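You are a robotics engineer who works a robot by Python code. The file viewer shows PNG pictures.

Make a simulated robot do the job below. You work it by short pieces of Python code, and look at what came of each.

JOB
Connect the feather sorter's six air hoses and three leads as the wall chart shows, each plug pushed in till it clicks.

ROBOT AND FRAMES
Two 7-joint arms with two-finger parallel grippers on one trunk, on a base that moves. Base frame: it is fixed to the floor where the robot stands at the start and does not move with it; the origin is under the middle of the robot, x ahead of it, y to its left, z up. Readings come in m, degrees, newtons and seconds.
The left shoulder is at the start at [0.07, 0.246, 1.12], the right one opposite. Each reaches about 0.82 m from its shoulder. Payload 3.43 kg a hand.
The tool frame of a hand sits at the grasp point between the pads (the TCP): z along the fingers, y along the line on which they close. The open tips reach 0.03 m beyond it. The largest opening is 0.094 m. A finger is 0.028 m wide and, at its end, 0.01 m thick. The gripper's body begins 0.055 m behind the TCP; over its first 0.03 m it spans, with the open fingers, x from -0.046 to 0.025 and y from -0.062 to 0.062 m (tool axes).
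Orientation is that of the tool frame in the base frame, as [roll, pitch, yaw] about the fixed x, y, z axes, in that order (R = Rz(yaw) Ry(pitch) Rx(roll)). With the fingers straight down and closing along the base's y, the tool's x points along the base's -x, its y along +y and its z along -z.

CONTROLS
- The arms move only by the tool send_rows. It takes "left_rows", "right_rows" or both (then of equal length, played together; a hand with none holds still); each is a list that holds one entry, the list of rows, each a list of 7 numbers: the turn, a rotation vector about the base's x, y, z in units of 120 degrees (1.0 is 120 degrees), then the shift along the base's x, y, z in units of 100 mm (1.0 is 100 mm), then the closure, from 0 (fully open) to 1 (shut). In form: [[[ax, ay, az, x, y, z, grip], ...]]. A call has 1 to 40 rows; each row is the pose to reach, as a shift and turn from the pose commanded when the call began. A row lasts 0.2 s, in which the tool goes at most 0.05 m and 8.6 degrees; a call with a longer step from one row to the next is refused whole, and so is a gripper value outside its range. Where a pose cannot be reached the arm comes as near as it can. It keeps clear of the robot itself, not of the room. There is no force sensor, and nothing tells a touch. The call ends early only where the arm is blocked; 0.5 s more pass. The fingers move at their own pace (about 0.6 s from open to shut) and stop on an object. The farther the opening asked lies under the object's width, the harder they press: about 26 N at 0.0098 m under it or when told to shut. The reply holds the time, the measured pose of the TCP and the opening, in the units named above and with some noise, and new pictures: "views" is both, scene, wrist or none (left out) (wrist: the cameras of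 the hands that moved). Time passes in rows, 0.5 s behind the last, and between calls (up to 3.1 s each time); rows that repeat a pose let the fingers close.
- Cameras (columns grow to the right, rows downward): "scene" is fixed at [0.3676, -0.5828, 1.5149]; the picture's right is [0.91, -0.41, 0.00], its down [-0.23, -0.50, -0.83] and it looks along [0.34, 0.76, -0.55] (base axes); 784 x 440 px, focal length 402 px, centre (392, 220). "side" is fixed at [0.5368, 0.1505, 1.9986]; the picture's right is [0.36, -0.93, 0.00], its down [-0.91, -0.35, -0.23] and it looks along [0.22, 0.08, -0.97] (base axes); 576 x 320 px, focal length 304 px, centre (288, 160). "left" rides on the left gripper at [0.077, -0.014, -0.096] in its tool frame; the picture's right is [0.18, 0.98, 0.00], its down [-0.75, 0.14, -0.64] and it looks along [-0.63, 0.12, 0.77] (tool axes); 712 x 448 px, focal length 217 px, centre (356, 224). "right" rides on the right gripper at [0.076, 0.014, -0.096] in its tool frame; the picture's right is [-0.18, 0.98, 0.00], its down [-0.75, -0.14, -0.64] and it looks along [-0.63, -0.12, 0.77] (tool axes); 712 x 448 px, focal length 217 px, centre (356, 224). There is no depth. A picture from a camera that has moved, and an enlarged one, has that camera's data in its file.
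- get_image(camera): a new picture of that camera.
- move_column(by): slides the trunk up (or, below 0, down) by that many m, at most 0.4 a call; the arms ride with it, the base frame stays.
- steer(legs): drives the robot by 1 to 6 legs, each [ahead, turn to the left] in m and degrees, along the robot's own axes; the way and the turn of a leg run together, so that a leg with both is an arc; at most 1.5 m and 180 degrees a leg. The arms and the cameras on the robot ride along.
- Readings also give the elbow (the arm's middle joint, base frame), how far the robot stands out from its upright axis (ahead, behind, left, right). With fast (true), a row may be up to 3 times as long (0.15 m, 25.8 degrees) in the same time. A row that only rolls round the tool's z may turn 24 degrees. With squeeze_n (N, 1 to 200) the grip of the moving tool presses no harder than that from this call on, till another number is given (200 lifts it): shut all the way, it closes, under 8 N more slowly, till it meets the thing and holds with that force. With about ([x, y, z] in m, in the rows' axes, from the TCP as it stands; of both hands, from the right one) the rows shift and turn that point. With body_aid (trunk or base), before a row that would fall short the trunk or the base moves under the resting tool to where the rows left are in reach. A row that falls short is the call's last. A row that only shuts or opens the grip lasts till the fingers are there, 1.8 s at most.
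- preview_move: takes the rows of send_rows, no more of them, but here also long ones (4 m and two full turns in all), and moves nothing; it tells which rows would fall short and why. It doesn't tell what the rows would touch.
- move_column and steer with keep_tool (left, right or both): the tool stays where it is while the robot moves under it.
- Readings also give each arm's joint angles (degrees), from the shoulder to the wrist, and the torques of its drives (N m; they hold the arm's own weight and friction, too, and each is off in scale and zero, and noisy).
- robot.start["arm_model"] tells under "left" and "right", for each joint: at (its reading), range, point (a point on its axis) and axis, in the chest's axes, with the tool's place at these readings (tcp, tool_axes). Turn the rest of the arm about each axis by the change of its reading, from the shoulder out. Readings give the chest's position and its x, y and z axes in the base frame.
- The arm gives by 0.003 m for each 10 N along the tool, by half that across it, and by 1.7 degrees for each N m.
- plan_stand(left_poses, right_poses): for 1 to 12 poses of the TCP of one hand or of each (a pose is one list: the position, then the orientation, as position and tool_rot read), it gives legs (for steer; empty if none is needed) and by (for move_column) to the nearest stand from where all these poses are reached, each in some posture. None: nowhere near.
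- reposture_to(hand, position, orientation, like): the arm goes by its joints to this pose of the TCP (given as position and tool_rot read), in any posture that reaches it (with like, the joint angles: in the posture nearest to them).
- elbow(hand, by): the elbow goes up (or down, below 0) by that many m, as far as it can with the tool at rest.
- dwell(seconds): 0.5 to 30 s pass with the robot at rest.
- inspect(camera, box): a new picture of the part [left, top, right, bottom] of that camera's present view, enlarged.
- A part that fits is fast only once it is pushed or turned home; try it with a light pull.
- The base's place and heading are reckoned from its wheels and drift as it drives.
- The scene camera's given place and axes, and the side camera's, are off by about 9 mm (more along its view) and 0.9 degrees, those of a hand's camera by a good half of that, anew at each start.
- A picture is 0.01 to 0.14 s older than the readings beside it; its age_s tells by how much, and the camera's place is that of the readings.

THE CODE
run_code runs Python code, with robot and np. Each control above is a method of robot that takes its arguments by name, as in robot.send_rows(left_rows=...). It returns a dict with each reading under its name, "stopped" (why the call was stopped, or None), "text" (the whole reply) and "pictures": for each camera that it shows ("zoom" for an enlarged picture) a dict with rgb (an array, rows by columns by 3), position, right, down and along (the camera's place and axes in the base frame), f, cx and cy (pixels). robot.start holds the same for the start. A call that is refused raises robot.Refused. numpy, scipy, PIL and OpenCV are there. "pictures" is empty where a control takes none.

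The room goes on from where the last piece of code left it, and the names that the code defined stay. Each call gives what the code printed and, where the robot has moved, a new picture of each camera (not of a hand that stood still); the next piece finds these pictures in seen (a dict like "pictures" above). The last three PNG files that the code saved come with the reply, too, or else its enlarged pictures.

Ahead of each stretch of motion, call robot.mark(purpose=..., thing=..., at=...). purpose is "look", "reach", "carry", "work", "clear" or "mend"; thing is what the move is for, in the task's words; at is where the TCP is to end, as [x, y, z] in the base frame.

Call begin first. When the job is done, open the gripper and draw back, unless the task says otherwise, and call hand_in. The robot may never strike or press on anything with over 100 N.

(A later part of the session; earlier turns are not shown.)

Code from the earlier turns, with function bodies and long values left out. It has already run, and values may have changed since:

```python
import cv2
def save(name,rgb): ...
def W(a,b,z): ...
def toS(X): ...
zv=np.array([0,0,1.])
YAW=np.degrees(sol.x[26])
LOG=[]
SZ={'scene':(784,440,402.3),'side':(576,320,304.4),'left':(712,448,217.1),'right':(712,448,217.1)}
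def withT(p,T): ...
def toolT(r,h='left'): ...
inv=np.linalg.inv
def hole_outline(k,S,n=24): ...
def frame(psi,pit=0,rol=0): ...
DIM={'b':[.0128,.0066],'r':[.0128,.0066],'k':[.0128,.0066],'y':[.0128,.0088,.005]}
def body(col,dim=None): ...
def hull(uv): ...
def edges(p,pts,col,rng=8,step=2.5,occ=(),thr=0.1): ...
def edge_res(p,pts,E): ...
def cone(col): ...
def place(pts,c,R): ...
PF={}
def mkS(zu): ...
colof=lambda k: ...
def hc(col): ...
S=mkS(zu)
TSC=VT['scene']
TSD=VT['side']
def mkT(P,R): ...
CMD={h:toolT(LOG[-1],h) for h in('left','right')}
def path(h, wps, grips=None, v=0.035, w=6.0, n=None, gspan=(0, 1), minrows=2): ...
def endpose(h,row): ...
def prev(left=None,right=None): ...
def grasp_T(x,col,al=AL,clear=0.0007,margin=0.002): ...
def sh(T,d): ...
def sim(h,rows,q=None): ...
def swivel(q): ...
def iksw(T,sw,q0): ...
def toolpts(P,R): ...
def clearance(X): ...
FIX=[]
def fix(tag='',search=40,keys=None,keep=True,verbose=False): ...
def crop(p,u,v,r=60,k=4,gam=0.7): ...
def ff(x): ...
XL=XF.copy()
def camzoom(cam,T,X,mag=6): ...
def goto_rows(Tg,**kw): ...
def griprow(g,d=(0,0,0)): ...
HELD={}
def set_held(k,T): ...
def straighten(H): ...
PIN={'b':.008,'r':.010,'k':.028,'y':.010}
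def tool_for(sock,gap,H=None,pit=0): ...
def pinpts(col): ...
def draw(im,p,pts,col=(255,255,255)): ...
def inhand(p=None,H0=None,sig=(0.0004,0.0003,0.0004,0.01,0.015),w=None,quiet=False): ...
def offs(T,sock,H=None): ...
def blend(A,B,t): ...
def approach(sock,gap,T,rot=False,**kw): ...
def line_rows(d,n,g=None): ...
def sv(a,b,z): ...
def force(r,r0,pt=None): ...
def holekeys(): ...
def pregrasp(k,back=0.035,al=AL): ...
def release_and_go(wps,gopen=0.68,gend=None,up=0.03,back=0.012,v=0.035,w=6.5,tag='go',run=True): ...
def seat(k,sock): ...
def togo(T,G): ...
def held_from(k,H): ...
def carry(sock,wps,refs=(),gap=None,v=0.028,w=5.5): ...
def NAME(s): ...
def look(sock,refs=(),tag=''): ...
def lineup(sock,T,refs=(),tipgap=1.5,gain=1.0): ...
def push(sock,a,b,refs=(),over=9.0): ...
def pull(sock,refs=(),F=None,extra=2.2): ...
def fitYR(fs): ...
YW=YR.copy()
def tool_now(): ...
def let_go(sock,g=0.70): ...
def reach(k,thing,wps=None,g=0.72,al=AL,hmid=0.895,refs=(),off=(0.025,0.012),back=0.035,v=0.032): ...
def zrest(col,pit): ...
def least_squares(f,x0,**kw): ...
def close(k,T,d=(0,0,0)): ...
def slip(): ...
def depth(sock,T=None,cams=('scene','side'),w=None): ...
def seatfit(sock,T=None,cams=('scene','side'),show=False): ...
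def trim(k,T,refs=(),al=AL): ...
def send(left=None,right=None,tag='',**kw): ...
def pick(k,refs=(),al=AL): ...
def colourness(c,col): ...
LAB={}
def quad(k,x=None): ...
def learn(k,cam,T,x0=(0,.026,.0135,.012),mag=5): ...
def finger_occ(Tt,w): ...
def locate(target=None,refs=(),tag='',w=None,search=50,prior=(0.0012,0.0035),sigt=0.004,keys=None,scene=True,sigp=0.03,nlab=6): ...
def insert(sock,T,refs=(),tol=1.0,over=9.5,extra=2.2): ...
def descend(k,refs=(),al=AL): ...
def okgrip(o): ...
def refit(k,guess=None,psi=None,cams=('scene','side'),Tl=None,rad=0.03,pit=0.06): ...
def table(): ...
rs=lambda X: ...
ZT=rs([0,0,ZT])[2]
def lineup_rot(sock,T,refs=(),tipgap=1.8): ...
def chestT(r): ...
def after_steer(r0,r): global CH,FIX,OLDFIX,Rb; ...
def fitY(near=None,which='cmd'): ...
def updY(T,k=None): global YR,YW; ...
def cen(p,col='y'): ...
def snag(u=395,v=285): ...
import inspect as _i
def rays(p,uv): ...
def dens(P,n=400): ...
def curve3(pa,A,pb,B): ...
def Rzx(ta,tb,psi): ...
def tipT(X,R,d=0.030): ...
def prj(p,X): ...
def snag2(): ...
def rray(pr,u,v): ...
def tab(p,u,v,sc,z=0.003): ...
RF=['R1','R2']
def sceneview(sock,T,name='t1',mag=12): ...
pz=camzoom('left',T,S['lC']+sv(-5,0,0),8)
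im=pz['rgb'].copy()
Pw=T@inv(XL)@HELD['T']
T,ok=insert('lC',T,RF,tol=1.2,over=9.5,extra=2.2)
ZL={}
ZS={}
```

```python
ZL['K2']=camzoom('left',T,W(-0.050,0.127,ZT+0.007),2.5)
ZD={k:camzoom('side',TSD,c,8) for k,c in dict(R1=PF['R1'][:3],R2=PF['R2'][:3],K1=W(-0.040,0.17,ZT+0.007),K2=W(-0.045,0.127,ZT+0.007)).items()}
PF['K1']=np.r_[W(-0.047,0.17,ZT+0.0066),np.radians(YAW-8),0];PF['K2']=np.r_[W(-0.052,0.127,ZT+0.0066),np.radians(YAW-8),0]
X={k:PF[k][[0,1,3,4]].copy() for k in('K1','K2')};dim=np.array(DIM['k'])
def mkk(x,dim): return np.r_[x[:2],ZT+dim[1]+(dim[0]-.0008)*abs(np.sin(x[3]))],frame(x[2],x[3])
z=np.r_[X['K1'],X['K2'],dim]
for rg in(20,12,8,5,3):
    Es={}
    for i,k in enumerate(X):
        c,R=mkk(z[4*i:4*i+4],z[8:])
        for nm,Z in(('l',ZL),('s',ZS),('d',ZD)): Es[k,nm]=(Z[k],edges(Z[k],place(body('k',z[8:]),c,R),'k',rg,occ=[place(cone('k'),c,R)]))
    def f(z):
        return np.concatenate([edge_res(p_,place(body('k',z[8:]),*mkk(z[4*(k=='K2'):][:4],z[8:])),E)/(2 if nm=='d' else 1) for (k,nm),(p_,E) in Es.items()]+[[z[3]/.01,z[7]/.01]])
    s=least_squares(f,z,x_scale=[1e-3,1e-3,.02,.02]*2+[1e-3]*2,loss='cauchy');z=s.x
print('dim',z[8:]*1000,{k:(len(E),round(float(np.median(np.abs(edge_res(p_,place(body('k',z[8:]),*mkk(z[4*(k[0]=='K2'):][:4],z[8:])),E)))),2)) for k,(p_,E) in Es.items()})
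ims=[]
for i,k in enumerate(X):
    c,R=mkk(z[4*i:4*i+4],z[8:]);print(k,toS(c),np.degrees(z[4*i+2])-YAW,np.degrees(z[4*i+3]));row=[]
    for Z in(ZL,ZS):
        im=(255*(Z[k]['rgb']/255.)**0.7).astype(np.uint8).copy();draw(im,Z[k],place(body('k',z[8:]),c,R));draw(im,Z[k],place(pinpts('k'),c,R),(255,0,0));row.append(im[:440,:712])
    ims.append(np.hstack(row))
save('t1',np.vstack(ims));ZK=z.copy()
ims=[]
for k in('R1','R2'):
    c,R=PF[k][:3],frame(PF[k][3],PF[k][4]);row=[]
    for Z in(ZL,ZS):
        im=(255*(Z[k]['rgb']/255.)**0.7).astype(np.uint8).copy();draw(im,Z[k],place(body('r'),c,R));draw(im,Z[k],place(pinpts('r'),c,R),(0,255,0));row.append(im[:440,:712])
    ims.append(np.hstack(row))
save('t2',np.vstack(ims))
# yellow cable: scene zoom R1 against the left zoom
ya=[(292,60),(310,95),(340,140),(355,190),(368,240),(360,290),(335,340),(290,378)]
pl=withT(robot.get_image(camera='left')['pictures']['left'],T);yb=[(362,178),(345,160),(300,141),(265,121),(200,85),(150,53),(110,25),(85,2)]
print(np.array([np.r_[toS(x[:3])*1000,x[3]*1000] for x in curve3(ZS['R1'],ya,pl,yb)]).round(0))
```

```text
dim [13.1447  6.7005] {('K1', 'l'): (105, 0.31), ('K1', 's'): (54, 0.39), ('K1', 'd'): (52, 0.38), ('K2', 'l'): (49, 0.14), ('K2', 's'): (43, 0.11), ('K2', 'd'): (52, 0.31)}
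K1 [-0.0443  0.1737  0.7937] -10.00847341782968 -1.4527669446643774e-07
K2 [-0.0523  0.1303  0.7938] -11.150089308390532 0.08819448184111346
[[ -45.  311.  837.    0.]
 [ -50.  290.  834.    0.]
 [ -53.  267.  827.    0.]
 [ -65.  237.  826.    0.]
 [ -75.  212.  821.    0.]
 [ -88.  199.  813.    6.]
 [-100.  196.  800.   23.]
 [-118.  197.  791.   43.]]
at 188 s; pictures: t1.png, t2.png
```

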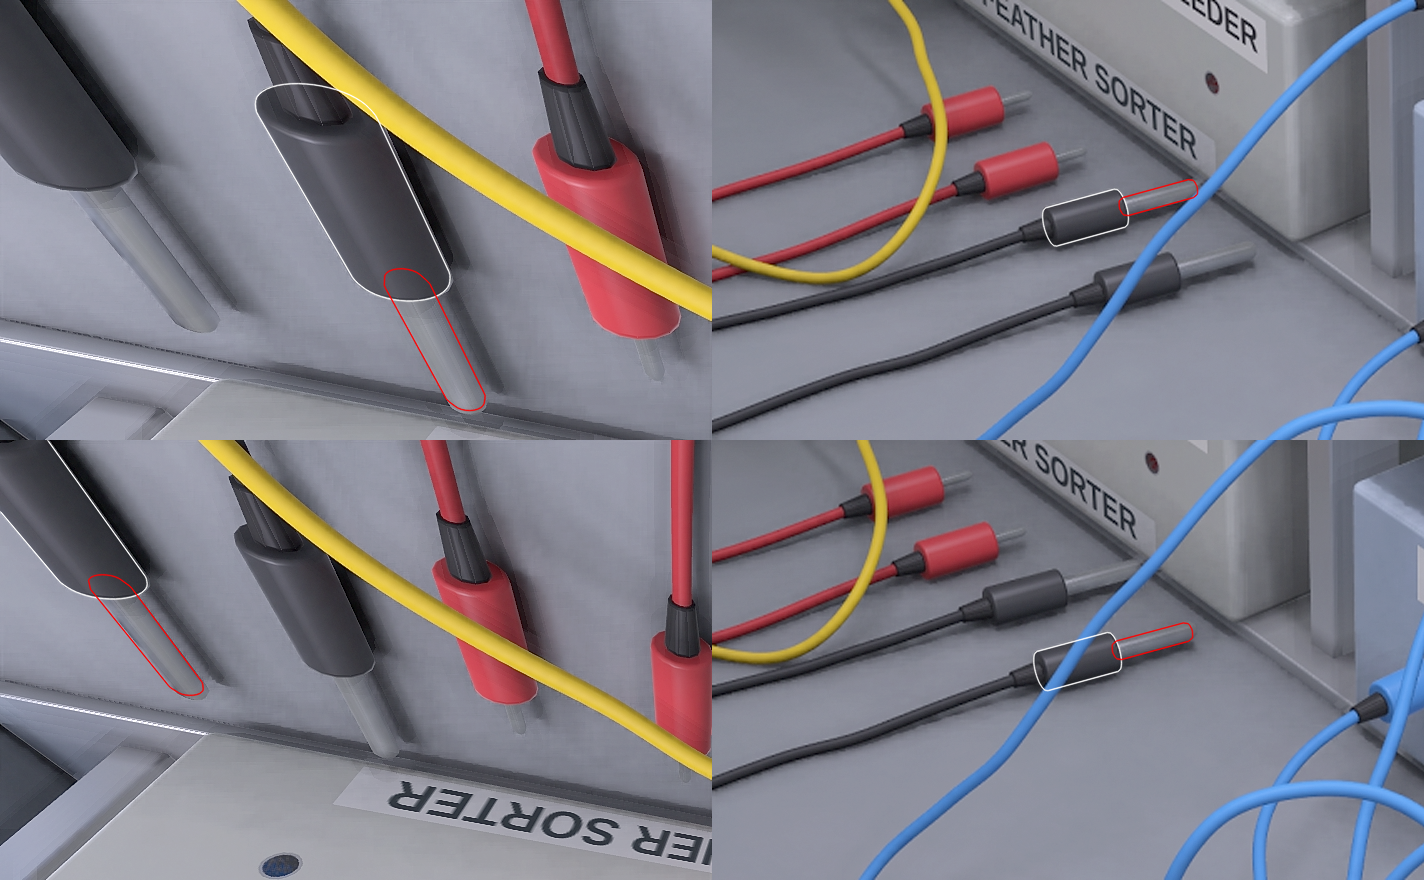

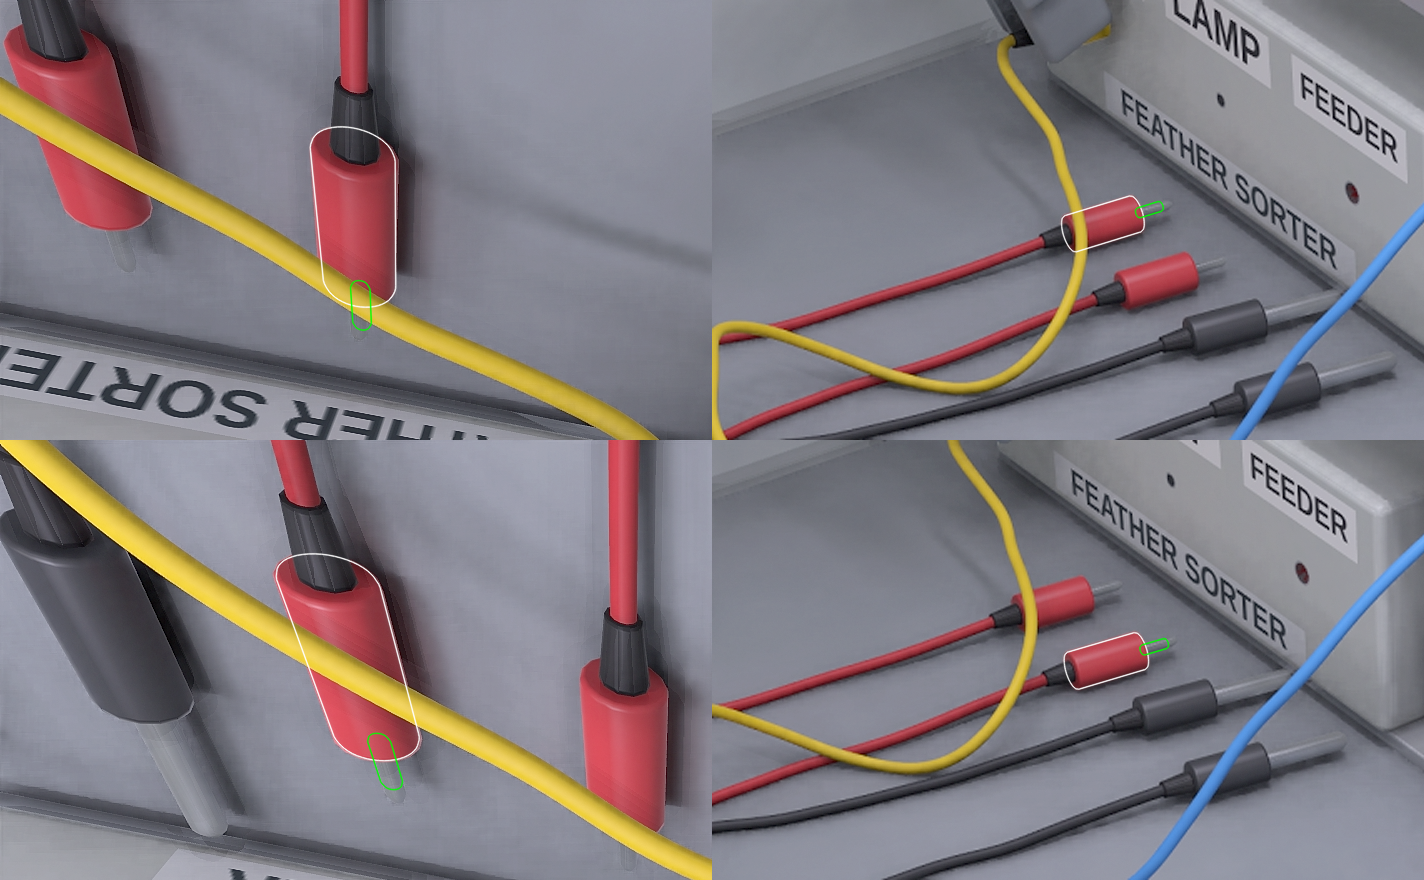

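```python
DIM['k']=[0.01314,0.0067];PIN['k']=0.0285;PIN['r']=0.0125
for i,k in enumerate(('K1','K2')):
    c,R=mkk(ZK[4*i:4*i+4],ZK[8:]);PF[k]=np.r_[c,ZK[4*i+2],0]
def reach2(k,thing,wps,P,g=0.72,refs=(),v=0.028,gspan=(0.3,0.8)):
    G,_=pregrasp(k);robot.mark(purpose='reach',thing=thing,at=[float(x) for x in (YW@G)[:3,3]])
    rows=path('left',[YW@T for T in wps]+[YW@P],grips=g,gspan=gspan,v=v,w=6.0)
    if not prev(rows): return None
    send(rows,tag='pre '+k);return locate(k,refs,'pre '+k)
let_go('lC',0.66)
G,_=pregrasp('R1');P=sh(G,sv(13,0,32));Tc=inv(YW)@CMD['left']
print(toS(Tc[:3,3]),toS(G[:3,3]))
wps=[sh(Tc,sv(-7,0,24)),sh(P,sv(3,3,33))]
T=reach2('R1','lamp lead plug',wps,P,refs=['R2','K1'],v=0.024)
save('t3',camzoom('left',T,PF['R1'][:3],2.5)['rgb']);save('t1',camzoom('scene',TSC,PF['R1'][:3]+zv*.02,7)['rgb'])
```

```text
>> open t 188.5 stopped None err [-1.  -0.5  0.8] [ 0.5  0.  -0.2] w 0.032 q [112, 53, 51, 64, -49, -67, 15] elbow b 0.27
[-0.029   0.32    0.8653] [-0.0546  0.2583  0.8206]
every row is in reach
>> pre R1 t 190.8 stopped None err [-0.6 -0.9 -0. ] [0.3 0.1 0. ] w 0.027 q [114, 56, 51, 78, -57, -63, 20] elbow b 0.27
locate pre R1 ['lF'] labels {} {'R1': (104, 1.4), 'R2': (106, 1.3), 'K1': (103, 1.2)} vs reading [ 0.9  1.3 -1.4] sd [0.99 0.59 0.78] plug shift [-0.37 -0.9 ] -4.9 pitch up 3.0
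at 191 s; pictures: scene, left, side, loc.png, t3.png, t1.png
```

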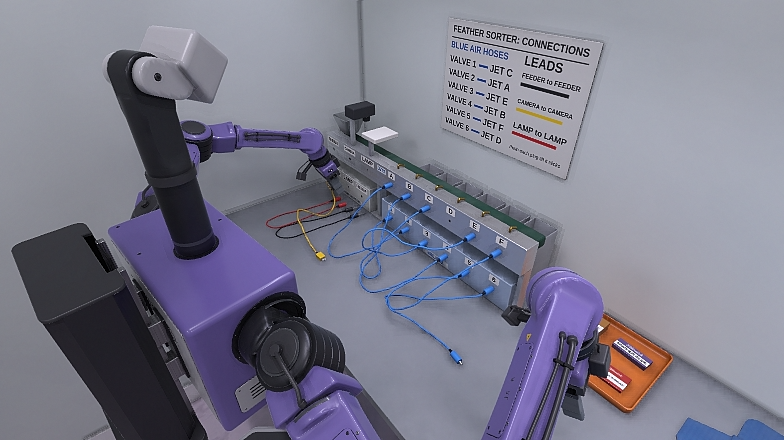

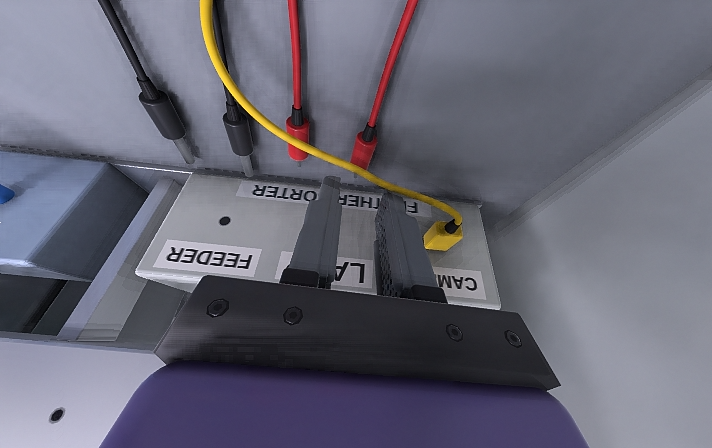

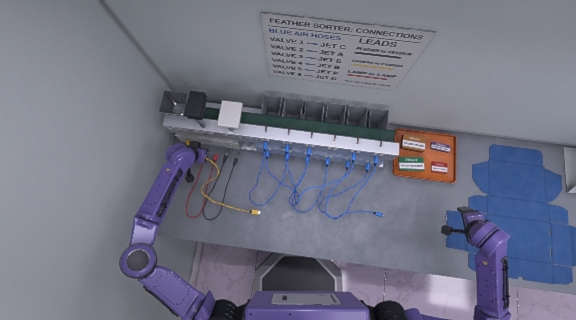

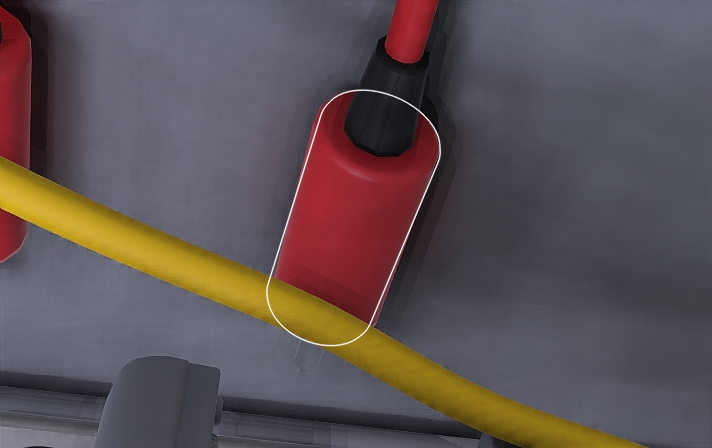

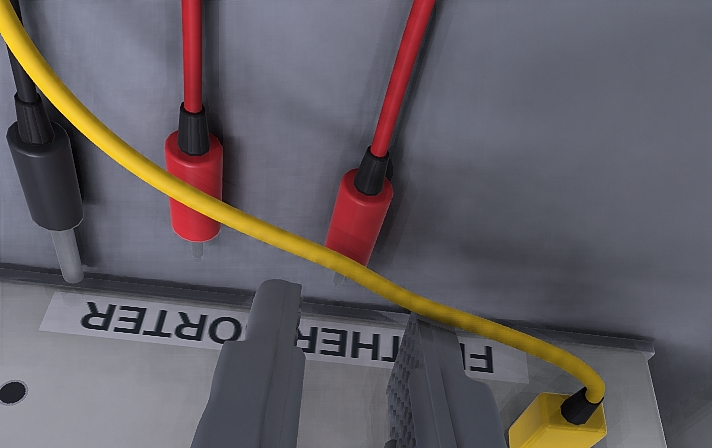

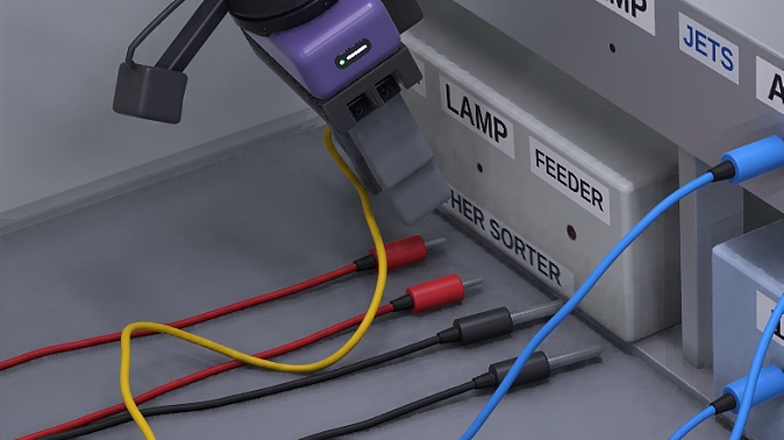

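```python
src=_i.getsource(edges).replace("ci=prof[j-14:j-9].mean(0);co=prof[j+10:j+15].mean(0);dv=ci-co",
"ci=prof[j-14:j-9].mean(0);co=prof[j+10:j+15].mean(0);dv=ci-co\n        if col!='y' and max((c_[1]-c_[2])/(c_.sum()+30) for c_ in(ci,co,prof[len(prof)//2]))>0.10: continue\n        if col in'rkw' and max((c_[2]-c_[0])/(c_.sum()+30) for c_ in(ci,co))>0.25: continue")
EDGES_SRC=src;exec(src)
NEW={};ims=[]
for k in('lC','lL','lF','uF','uC','uL'):
    pz=camzoom('scene',TSC,S[k]+zv*0.025,8);best=None
    for hw,hh in((0.035,0.011),(0.035,0.0095),(0.040,0.012),(0.035,0.0125)):
        x=np.array([0,0.0142+hh,hw,hh])
        for rg in(14,8,4,3):
            E=edges(pz,quad(k,x),'w',rg,step=4,thr=0.08)
            if len(E)<20: break
            s=least_squares(lambda y:np.r_[edge_res(pz,quad(k,y),E),(y-x)/0.01],x,x_scale=1e-3,loss='cauchy');x=s.x
        if len(E)<20: continue
        e=np.median(np.abs(edge_res(pz,quad(k,x),E)));sc_=len(E)/(0.3+e)
        if best is None or sc_>best[0]: best=(sc_,x,len(E),e)
    if best is None: print(k,'none');continue
    NEW[k]=best[1];print(k,(best[1]*1000).round(2),best[2],round(best[3],2))
    im=pz['rgb'].copy();draw(im,pz,quad(k,best[1]),(255,0,0));ims.append(im[90:350,230:560])
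while len(ims)<6: ims.append(ims[0]*0)
save('t1',np.vstack([np.hstack(ims[:3]),np.hstack(ims[3:])]))
```

```text
lC [ 1.99 28.92 34.87 10.14] 36 0.33
lL [ 0.16 28.95 33.02  9.98] 71 0.08
lF [ 0.14 28.95 33.07 10.01] 75 0.04
uF [ 0.48 28.88 33.09 10.02] 69 0.06
uC [ 0.38 28.9  33.09 10.04] 76 0.06
uL [ 0.3  28.9  33.08 10.03] 82 0.05
at 191 s; pictures: t1.png
```

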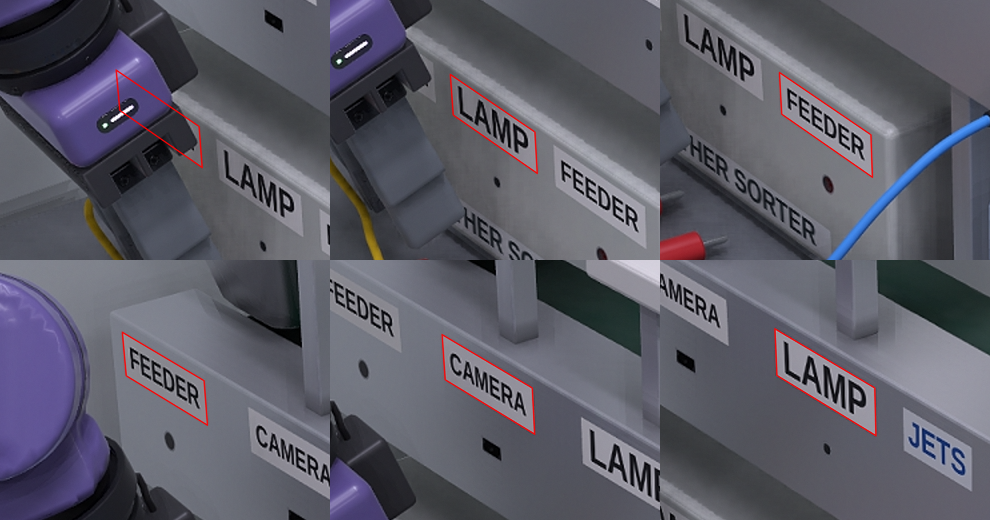

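```python
for k in NEW: LAB[k]=np.array([0,0.02895,0.033,0.010])
FIX.pop()
PF['R1']=np.r_[W(-0.041,0.258,zrest('r',0)),np.radians(YAW-7),0]
T=locate('R1',['R2','K1'],'pre R1',sigp=0.015);print(toS(PF['R1'][:3]),np.degrees(PF['R1'][3])-YAW)
G,P=pregrasp('R1');togo(T,G)
```

```text
locate pre R1 ['lF'] labels {'lF': 0.2} {'R1': (107, 0.9), 'R2': (103, 2.4), 'K1': (101, 0.6)} vs reading [-0.4  0.4  0.8] sd [0.3  0.4  0.25] plug shift [-0.09 -1.29] -0.8 pitch up 1.6
[-0.0414  0.2568  0.794 ] -7.827148870099975
to go fwd,left,up [-13.38  -1.92 -32.09] yaw -2.1
at 191 s; pictures: loc.png
```

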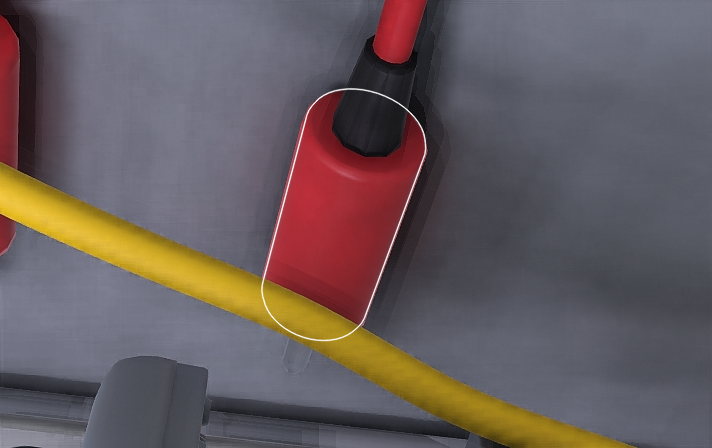

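```python
T,G,o=descend('R1',['K1']);print(okgrip(o))
save('t3',camzoom('left',T,PF['R1'][:3],2.5)['rgb']);save('t1',camzoom('scene',TSC,PF['R1'][:3]+zv*.02,7)['rgb'])
```

```text
>> down R1 t 191.9 stopped None err [-0.4 -0.9 -0.6] [ 0.1 -0.1 -0.1] w 0.027 q [112, 58, 50, 81, -60, -58, 17] elbow b 0.28
locate at R1 ['lF'] labels {} {'R1': (137, 0.3), 'K1': (91, 1.1)} vs reading [ 0.6 -1.3 -1.5] sd [0.88 1.06 0.64] plug shift [-1.87 -1.71] 0.8 pitch up 0.6
to go fwd,left,up [-2.78 -0.23  2.26] yaw 0.3
False
at 192 s; pictures: scene, left, side, loc.png, t3.png, t1.png
```

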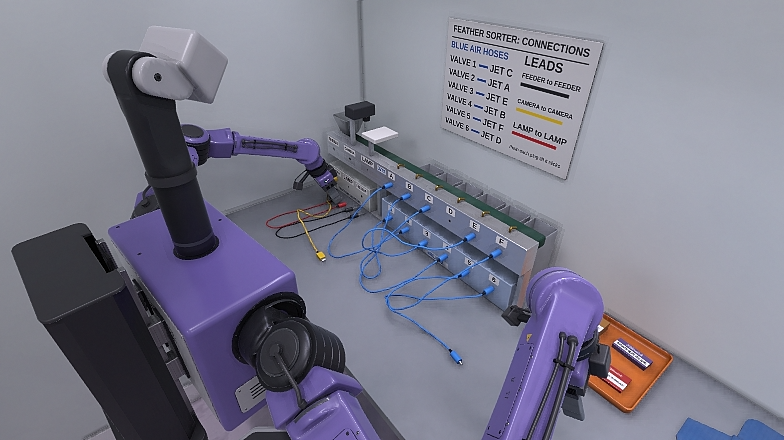

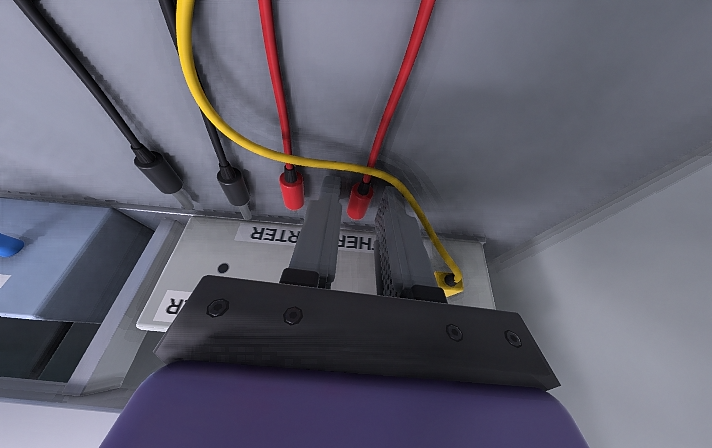

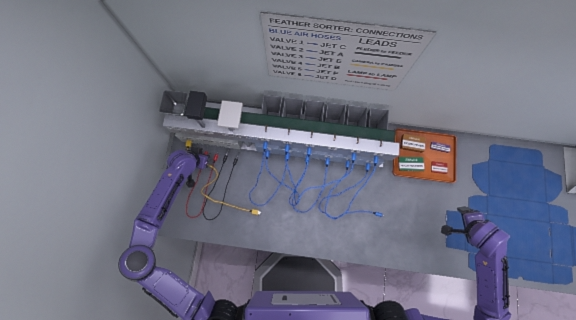

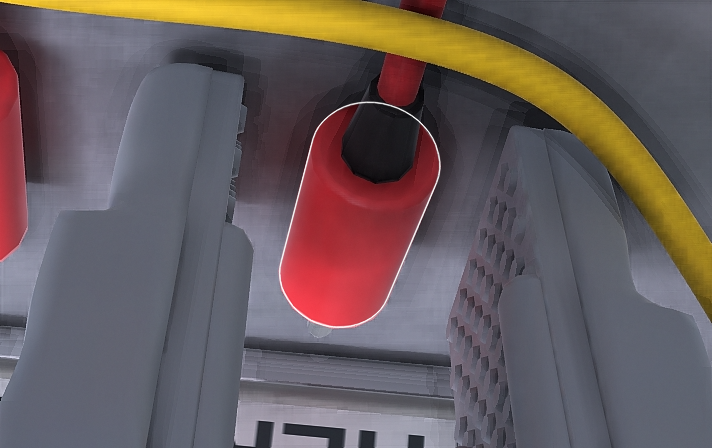

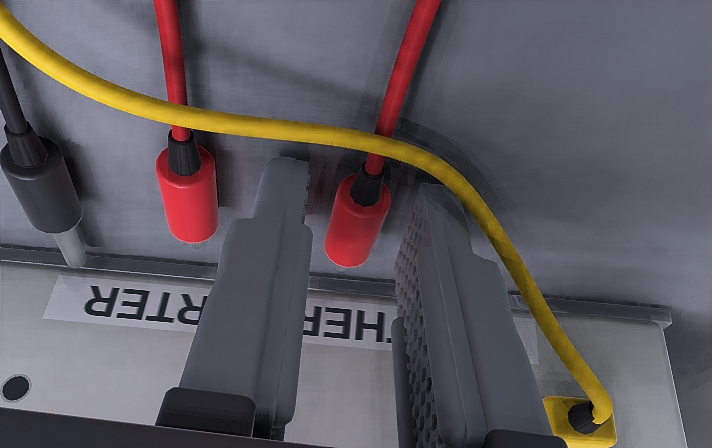

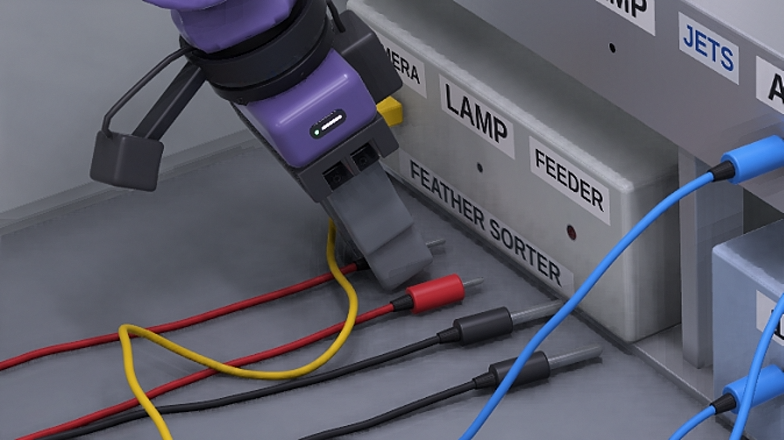

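```python
def multifit(k,views,dimfree=False):
    col=colof(k);x=PF[k][[0,1,3,4]].copy();B=body(col)
    mk=lambda x:(np.r_[x[:2],zrest(col,x[3])],frame(x[2],x[3]))
    for rg in(8,5,3):
        Es=[edges(p_,place(B,*mk(x)),col,rg,occ=[place(cone(col),*mk(x))]) for p_ in views]
        s=least_squares(lambda y:np.concatenate([edge_res(p_,place(B,*mk(y)),E) for p_,E in zip(views,Es)]+[[y[3]/.015]]),x,x_scale=[1e-3,1e-3,.03,.03],loss='cauchy');x=s.x
    c,R=mk(x);print('multifit',k,toS(c).round(4),round(np.degrees(x[2])-YAW,1),round(np.degrees(x[3]),1),[(len(E),round(float(np.median(np.abs(edge_res(p_,place(B,c,R),E)))),2)) for p_,E in zip(views,Es)])
    PF[k]=np.r_[c,x[2],x[3]]
FIX.pop();updY(FIX[-1]['T'])
PF['R1']=np.r_[W(-0.0414,0.2568,zrest('r',0)),np.radians(YAW-7.8),0]
for k in('R1','R2'): multifit(k,[ZL[k],ZS[k],ZD[k]])
T=locate('R1',['R2','K1','K2'],'at R1',sigt=0.0003,sigp=0.012);G,P=pregrasp('R1');o=togo(T,G);print(okgrip(o),toS(PF['R1'][:3]))
```

```text
multifit R1 [-0.0412  0.2569  0.7937] -6.4 -0.5 [(104, 0.24), (66, 0.12), (45, 0.17)]
multifit R2 [-0.0467  0.2134  0.7938] -6.9 0.8 [(110, 0.92), (79, 0.23), (53, 0.27)]
locate at R1 ['lF'] labels {} {'R1': (138, 0.6), 'R2': (131, 1.3), 'K1': (92, 1.1), 'K2': (88, 0.6)} vs reading [ 2.5 -0.3 -0.6] sd [0.39 0.47 0.51] plug shift [-0.15 -0.69] -2.4 pitch up -0.4
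to go fwd,left,up [-2.48 -0.07  1.31] yaw -0.2
False [-0.0415  0.2563  0.7937]
at 192 s; pictures: loc.png
```

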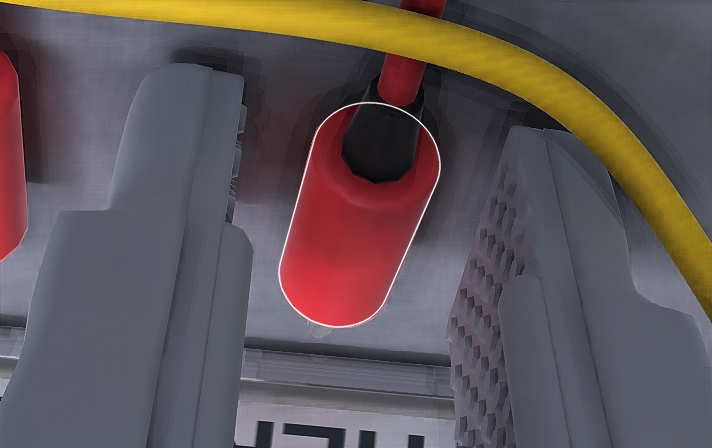

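```python
FIX.pop();updY(FIX[-1]['T'])
def dimfit(col,items):
    ks=list(items);z=np.r_[np.concatenate([PF[k][[0,1,3,4]] for k in ks]),DIM[col]];n=4*len(ks)
    for rg in(8,5,3):
        Es=[]
        for i,k in enumerate(ks):
            c,R=mkk(z[4*i:4*i+4],z[n:])
            Es+=[(i,p_,edges(p_,place(body(col,z[n:]),c,R),col,rg,occ=[place(cone(col),c,R)])) for p_ in items[k]]
        f=lambda z:np.concatenate([edge_res(p_,place(body(col,z[n:]),*mkk(z[4*i:4*i+4],z[n:])),E) for i,p_,E in Es]+[z[3:n:4]/.01])
        s=least_squares(f,z,x_scale=[1e-3,1e-3,.02,.02]*len(ks)+[1e-3]*2,loss='cauchy');z=s.x
    print('dim',z[n:]*1000,[(len(E),round(float(np.median(np.abs(edge_res(p_,place(body(col,z[n:]),*mkk(z[4*i:4*i+4],z[n:])),E)))),2)) for i,p_,E in Es])
    for i,k in enumerate(ks): print(k,toS(mkk(z[4*i:4*i+4],z[n:])[0]).round(4),np.degrees(z[4*i+2])-YAW)
    return z
zr=dimfit('r',{k:[ZL[k],ZS[k],ZD[k]] for k in('R1','R2')})
zr2=dimfit('r',{k:[ZL[k]] for k in('R1','R2')})
print([(r_['tag'],r_['left_grip_width']) for r_ in LOG if str(r_.get('tag','')).startswith('close')])
print([(f_['tag'],(toS((f_['T']@inv(XL))[:3,3])*1000-toS(toolT(f_['r'])[:3,3])*1000).round(1).tolist()) for f_ in FIX])
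```

```text
dim [13.2292  6.726 ] [(104, 0.47), (67, 0.22), (45, 0.21), (109, 0.48), (80, 0.16), (53, 0.27)]
R1 [-0.0412  0.2569  0.7938] -9.091705474458053
R2 [-0.0468  0.2135  0.7939] -6.997182069697569
dim [13.0926  6.8885] [(104, 0.3), (110, 0.17)]
R1 [-0.0413  0.2569  0.794 ] -7.986681071614971
R2 [-0.0468  0.2135  0.7939] -7.644914053654036
[('close', 0.0126), ('close H5a', 0.0124), ('close H5b', 0.0124), ('close H4b', 0.0126), ('close H3b', 0.0121), ('close H2b', 0.0125), ('close H1b', 0.0127), ('close H2a', 0.0123), ('close H3a', 0.0125), ('close H4a', 0.0127), ('close H1a', 0.0122), ('close Y2', 0.0167)]
[('new stand', [-7.6, 7.6, 6.3]), ('draw', [-7.9, 7.5, 7.0]), ('draw', [-7.5, 7.6, 6.8]), ('snag', [-8.9, 7.5, 7.2]), ('pre lC', [-8.7, 8.8, 6.2]), ('line lC', [-8.6, 7.9, 5.8]), ('pushed lC', [-7.7, 9.6, 5.7]), ('pulled lC', [-8.0, 9.1, 6.9]), ('pre R1', [-8.6, 9.0, 6.5])]
at 192 s; pictures: none, as the robot has not moved
```

```python
DIM['r']=list(DIM['b']);DIM['k']=[DIM['b'][0],0.00676]
for k in('R1','R2','K1','K2'): multifit(k,[ZL[k],ZS[k],ZD[k]])
PF['R1'][3]=np.radians(YAW-8)
T=locate('R1',['R2','K1','K2'],'at R1',sigt=0.0003,sigp=0.012);G,P=pregrasp('R1');o=togo(T,G);print(okgrip(o),toS(PF['R1'][:3]))
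```

```text
multifit R1 [-0.0412  0.2569  0.7939] -8.8 -0.3 [(103, 1.08), (66, 0.31), (44, 0.43)]
multifit R2 [-0.0467  0.2135  0.7938] -6.6 0.2 [(109, 0.28), (80, 0.28), (53, 0.29)]
multifit K1 [-0.0444  0.1738  0.7938] -10.5 -0.2 [(91, 0.13), (49, 0.16), (53, 0.32)]
multifit K2 [-0.0523  0.1304  0.7938] -11.3 -0.1 [(48, 0.11), (36, 0.25), (53, 0.28)]
locate at R1 ['lF'] labels {} {'R1': (138, 0.3), 'R2': (134, 1.3), 'K1': (91, 0.5), 'K2': (88, 0.2)} vs reading [ 0.5 -0.1  0.9] sd [0.38 0.49 0.42] plug shift [-0.24  0.  ] 0.1 pitch up 0.5
to go fwd,left,up [-0.64  0.4  -0.14] yaw 0.1
True [-0.0415  0.2569  0.7939]
at 192 s; pictures: loc.png
```

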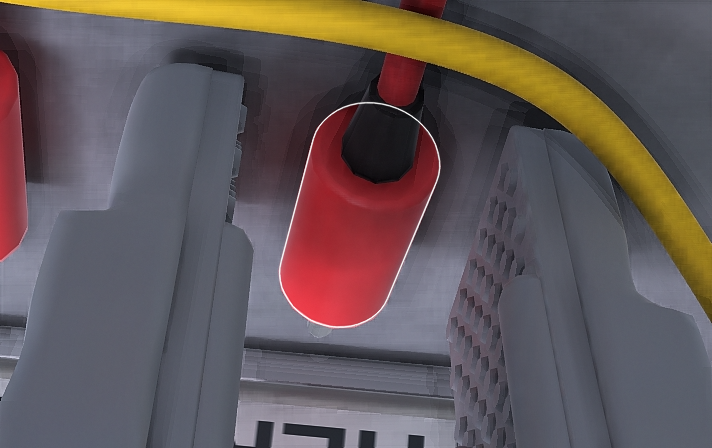

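```python
close('R1',T)
Tc=inv(YW)@CMD['left']
T=carry('lL',[sh(Tc,sv(-2,-1,18))],refs=['R2','K1','K2','Y2'],v=0.024)
sceneview('lL',T)
def wristview(sock,T,name='t3'):
    pz=camzoom('left',T,S[sock]+sv(-5,0,0),8);im=pz['rgb'].copy();Pw=T@inv(XL)@HELD['T']
    draw(im,pz,hole_outline(sock,S),(0,255,0));draw(im,pz,place(pinpts(HELD['col']),Pw[:3,3],Pw[:3,:3]),(255,255,0));save(name,np.hstack([pz['rgb'],im]))
wristview('lL',T)
```

```text
>> close R1 t 192.7 stopped None err [-2.2 -2.   0.7] [ 0.1 -0.1 -0.1] w 0.0127 q [112, 58, 50, 81, -60, -58, 17] elbow b 0.28
in hand: n 31 res 0.21 shift (along,left,up) mm [ 0.47 -0.01  0.09] yaw,pitch-down [ 0.21 -0.44]
held R1 [-2.33 -0.01 29.85] [-0.932  0.004  0.364] finger margin 2.18
every row is in reach
>> to lL t 194.3 stopped None err [ 0.8 -1.3  0.9] [ 0.2  0.1 -0.3] w 0.0127 q [118, 53, 48, 81, -58, -63, 30] elbow b 0.27
locate pre lL ['lF'] labels {'lF': 0.1, 'lC': 0.2} {'R2': (110, 1.9), 'K1': (90, 0.3), 'K2': (87, 0.9), 'Y2': (137, 2.4)} vs reading [-0.  -0.4  0.2] sd [0.17 0.23 0.06]
slip (along,left,up) mm [ 0.19 -0.11  0.04] pitch-down,yaw [-0.42 -0.2 ]
lL tip (a,b,z) [-1.42 -1.39  1.36] front [-13.92  -1.33   1.28] yaw -0.28 pitch up 0.38 roll 0.06
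at 194 s; pictures: scene, left, side, inhand.png, t1.png, t3.png
```

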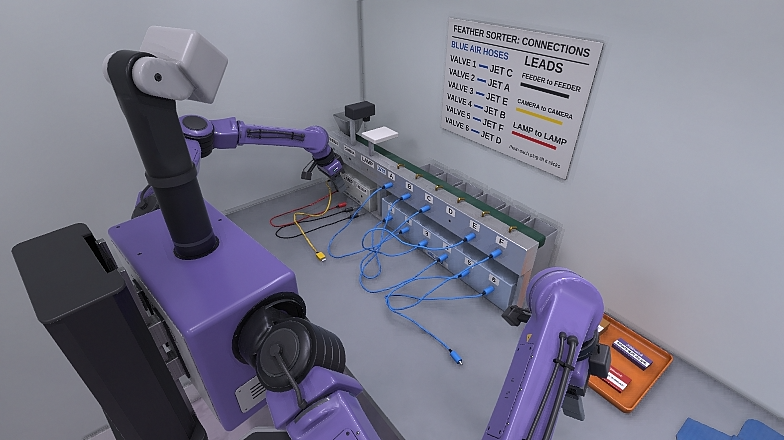

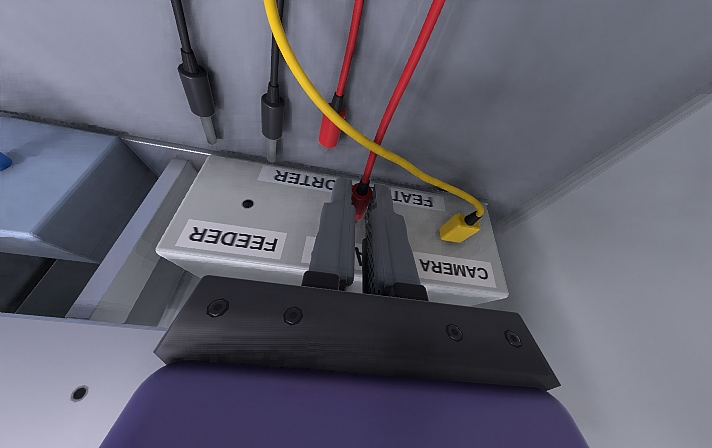

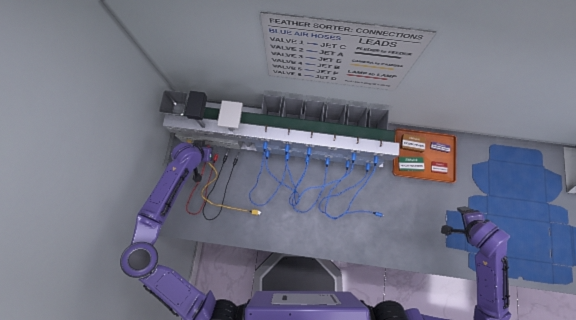

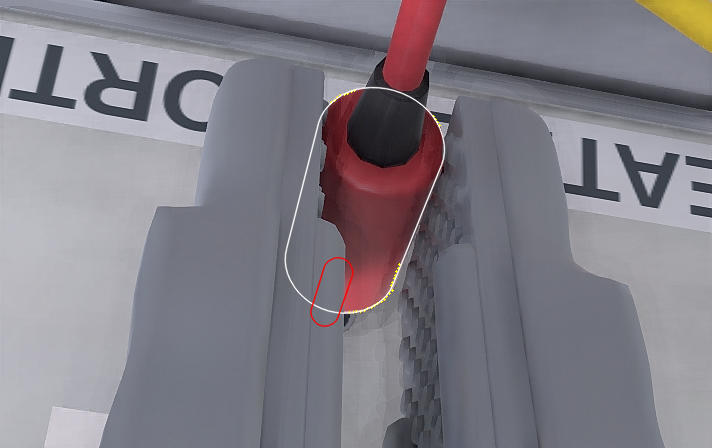

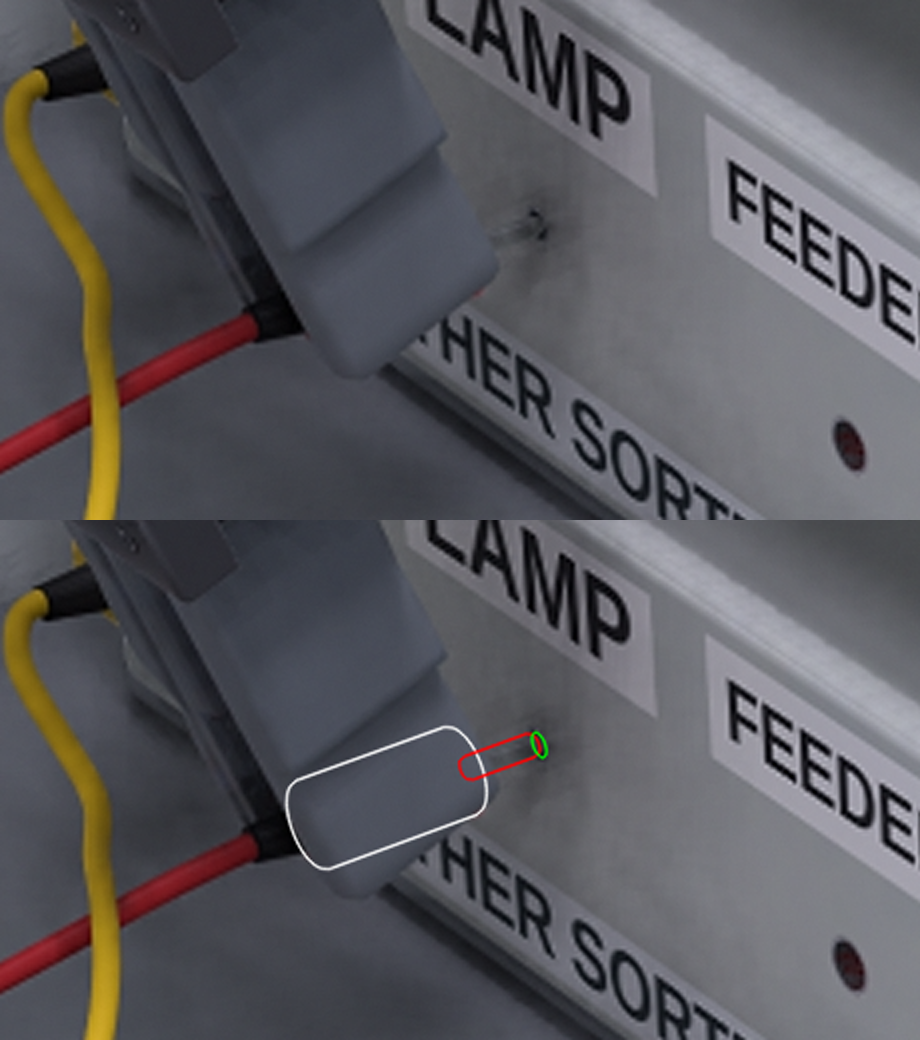

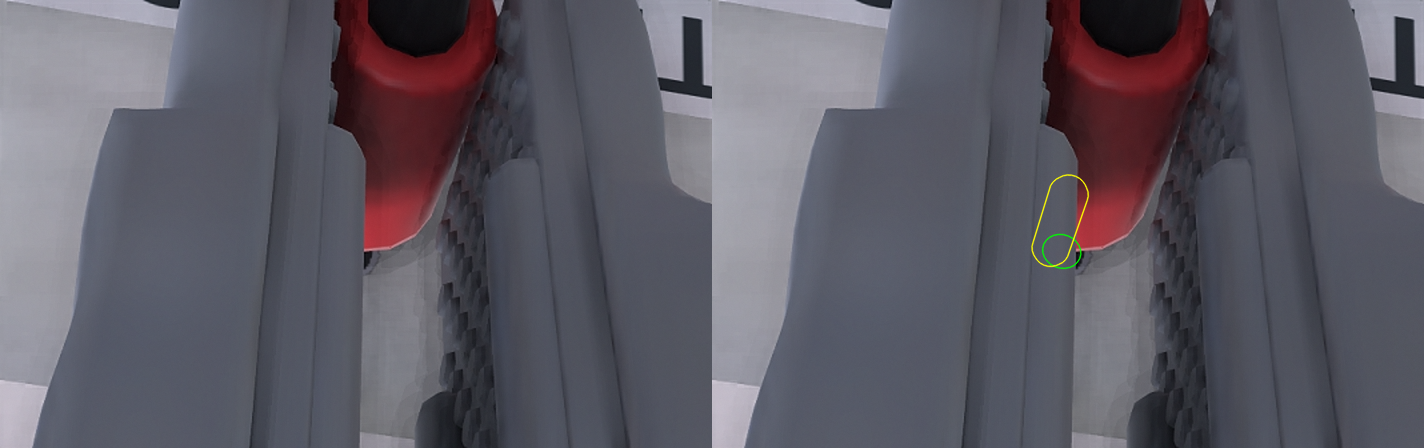

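```python
RF=['K1','K2']
T,ok=insert('lL',T,RF,tol=0.75,over=9.5,extra=2.2);print(ok);sceneview('lL',T)
```

```text
lL tip (a,b,z) [-1.42 -1.39  1.36] front [-13.92  -1.33   1.28] yaw -0.28 pitch up 0.38 roll 0.06
lL tip (a,b,z) [-1.42 -1.39  1.36] front [-13.92  -1.33   1.28] yaw -0.28 pitch up 0.38 roll 0.06
>> line up t 195.0 stopped None err [-1.2 -0.5  1.8] [ 0.  -0.  -0.2] w 0.0127 q [118, 54, 48, 81, -58, -63, 30] elbow b 0.27
locate line lL ['lF'] labels {'lF': 0.1, 'lC': 0.1} {'K1': (91, 0.3), 'K2': (87, 0.7)} vs reading [ 1.1 -0.8 -1.1] sd [0.18 0.25 0.06]
lL tip (a,b,z) [-2.15  0.56 -0.17] front [-14.65   0.61  -0.25] yaw -0.22 pitch up 0.39 roll 0.04
>> push t 196.9 stopped None err [-9.1 -2.9  2.4] [-0.3  0.9 -0.4] w 0.0127 q [114, 50, 51, 74, -55, -65, 28] elbow b 0.26
locate pushed lL ['lF'] labels {'lF': 0.1, 'lC': 0.1} {'K1': (91, 0.4), 'K2': (87, 0.7)} vs reading [ 0.2 -0.1 -0.6] sd [0.15 0.21 0.05]
lL tip (a,b,z) [12.71  0.03  0.25] front [0.21 0.11 0.37] yaw -0.38 pitch up -0.55 roll -0.09
slip (along,left,up) mm [ 0.1  -0.11  0.09] pitch-down,yaw [-0.67 -0.29]
lL tip (a,b,z) [12.62 -0.01  0.42] front [0.12 0.09 0.48] yaw -0.47 pitch up -0.3 roll -0.09
force [19.9  3.1 -0.7]
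depth along the line of sight 0.81
>> light pull t 198.1 stopped None err [ 2.2 -0.3  1.7] [ 0.1 -0.3 -0.4] w 0.0127 q [116, 52, 50, 77, -57, -63, 29] elbow b 0.26
locate pulled lL ['lF'] labels {'lF': 0.1, 'lC': 0.1} {'K1': (95, 0.4), 'K2': (88, 0.8)} vs reading [-0.2 -0.1 -0.7] sd [0.15 0.2  0.05]
lL tip (a,b,z) [12.66 -0.01  0.41] front [0.16 0.09 0.21] yaw -0.46 pitch up 0.94 roll 0.03
force [-5.   1.9 -0.5]
True
at 198 s; pictures: scene, left, side, inhand.png, t1.png
```

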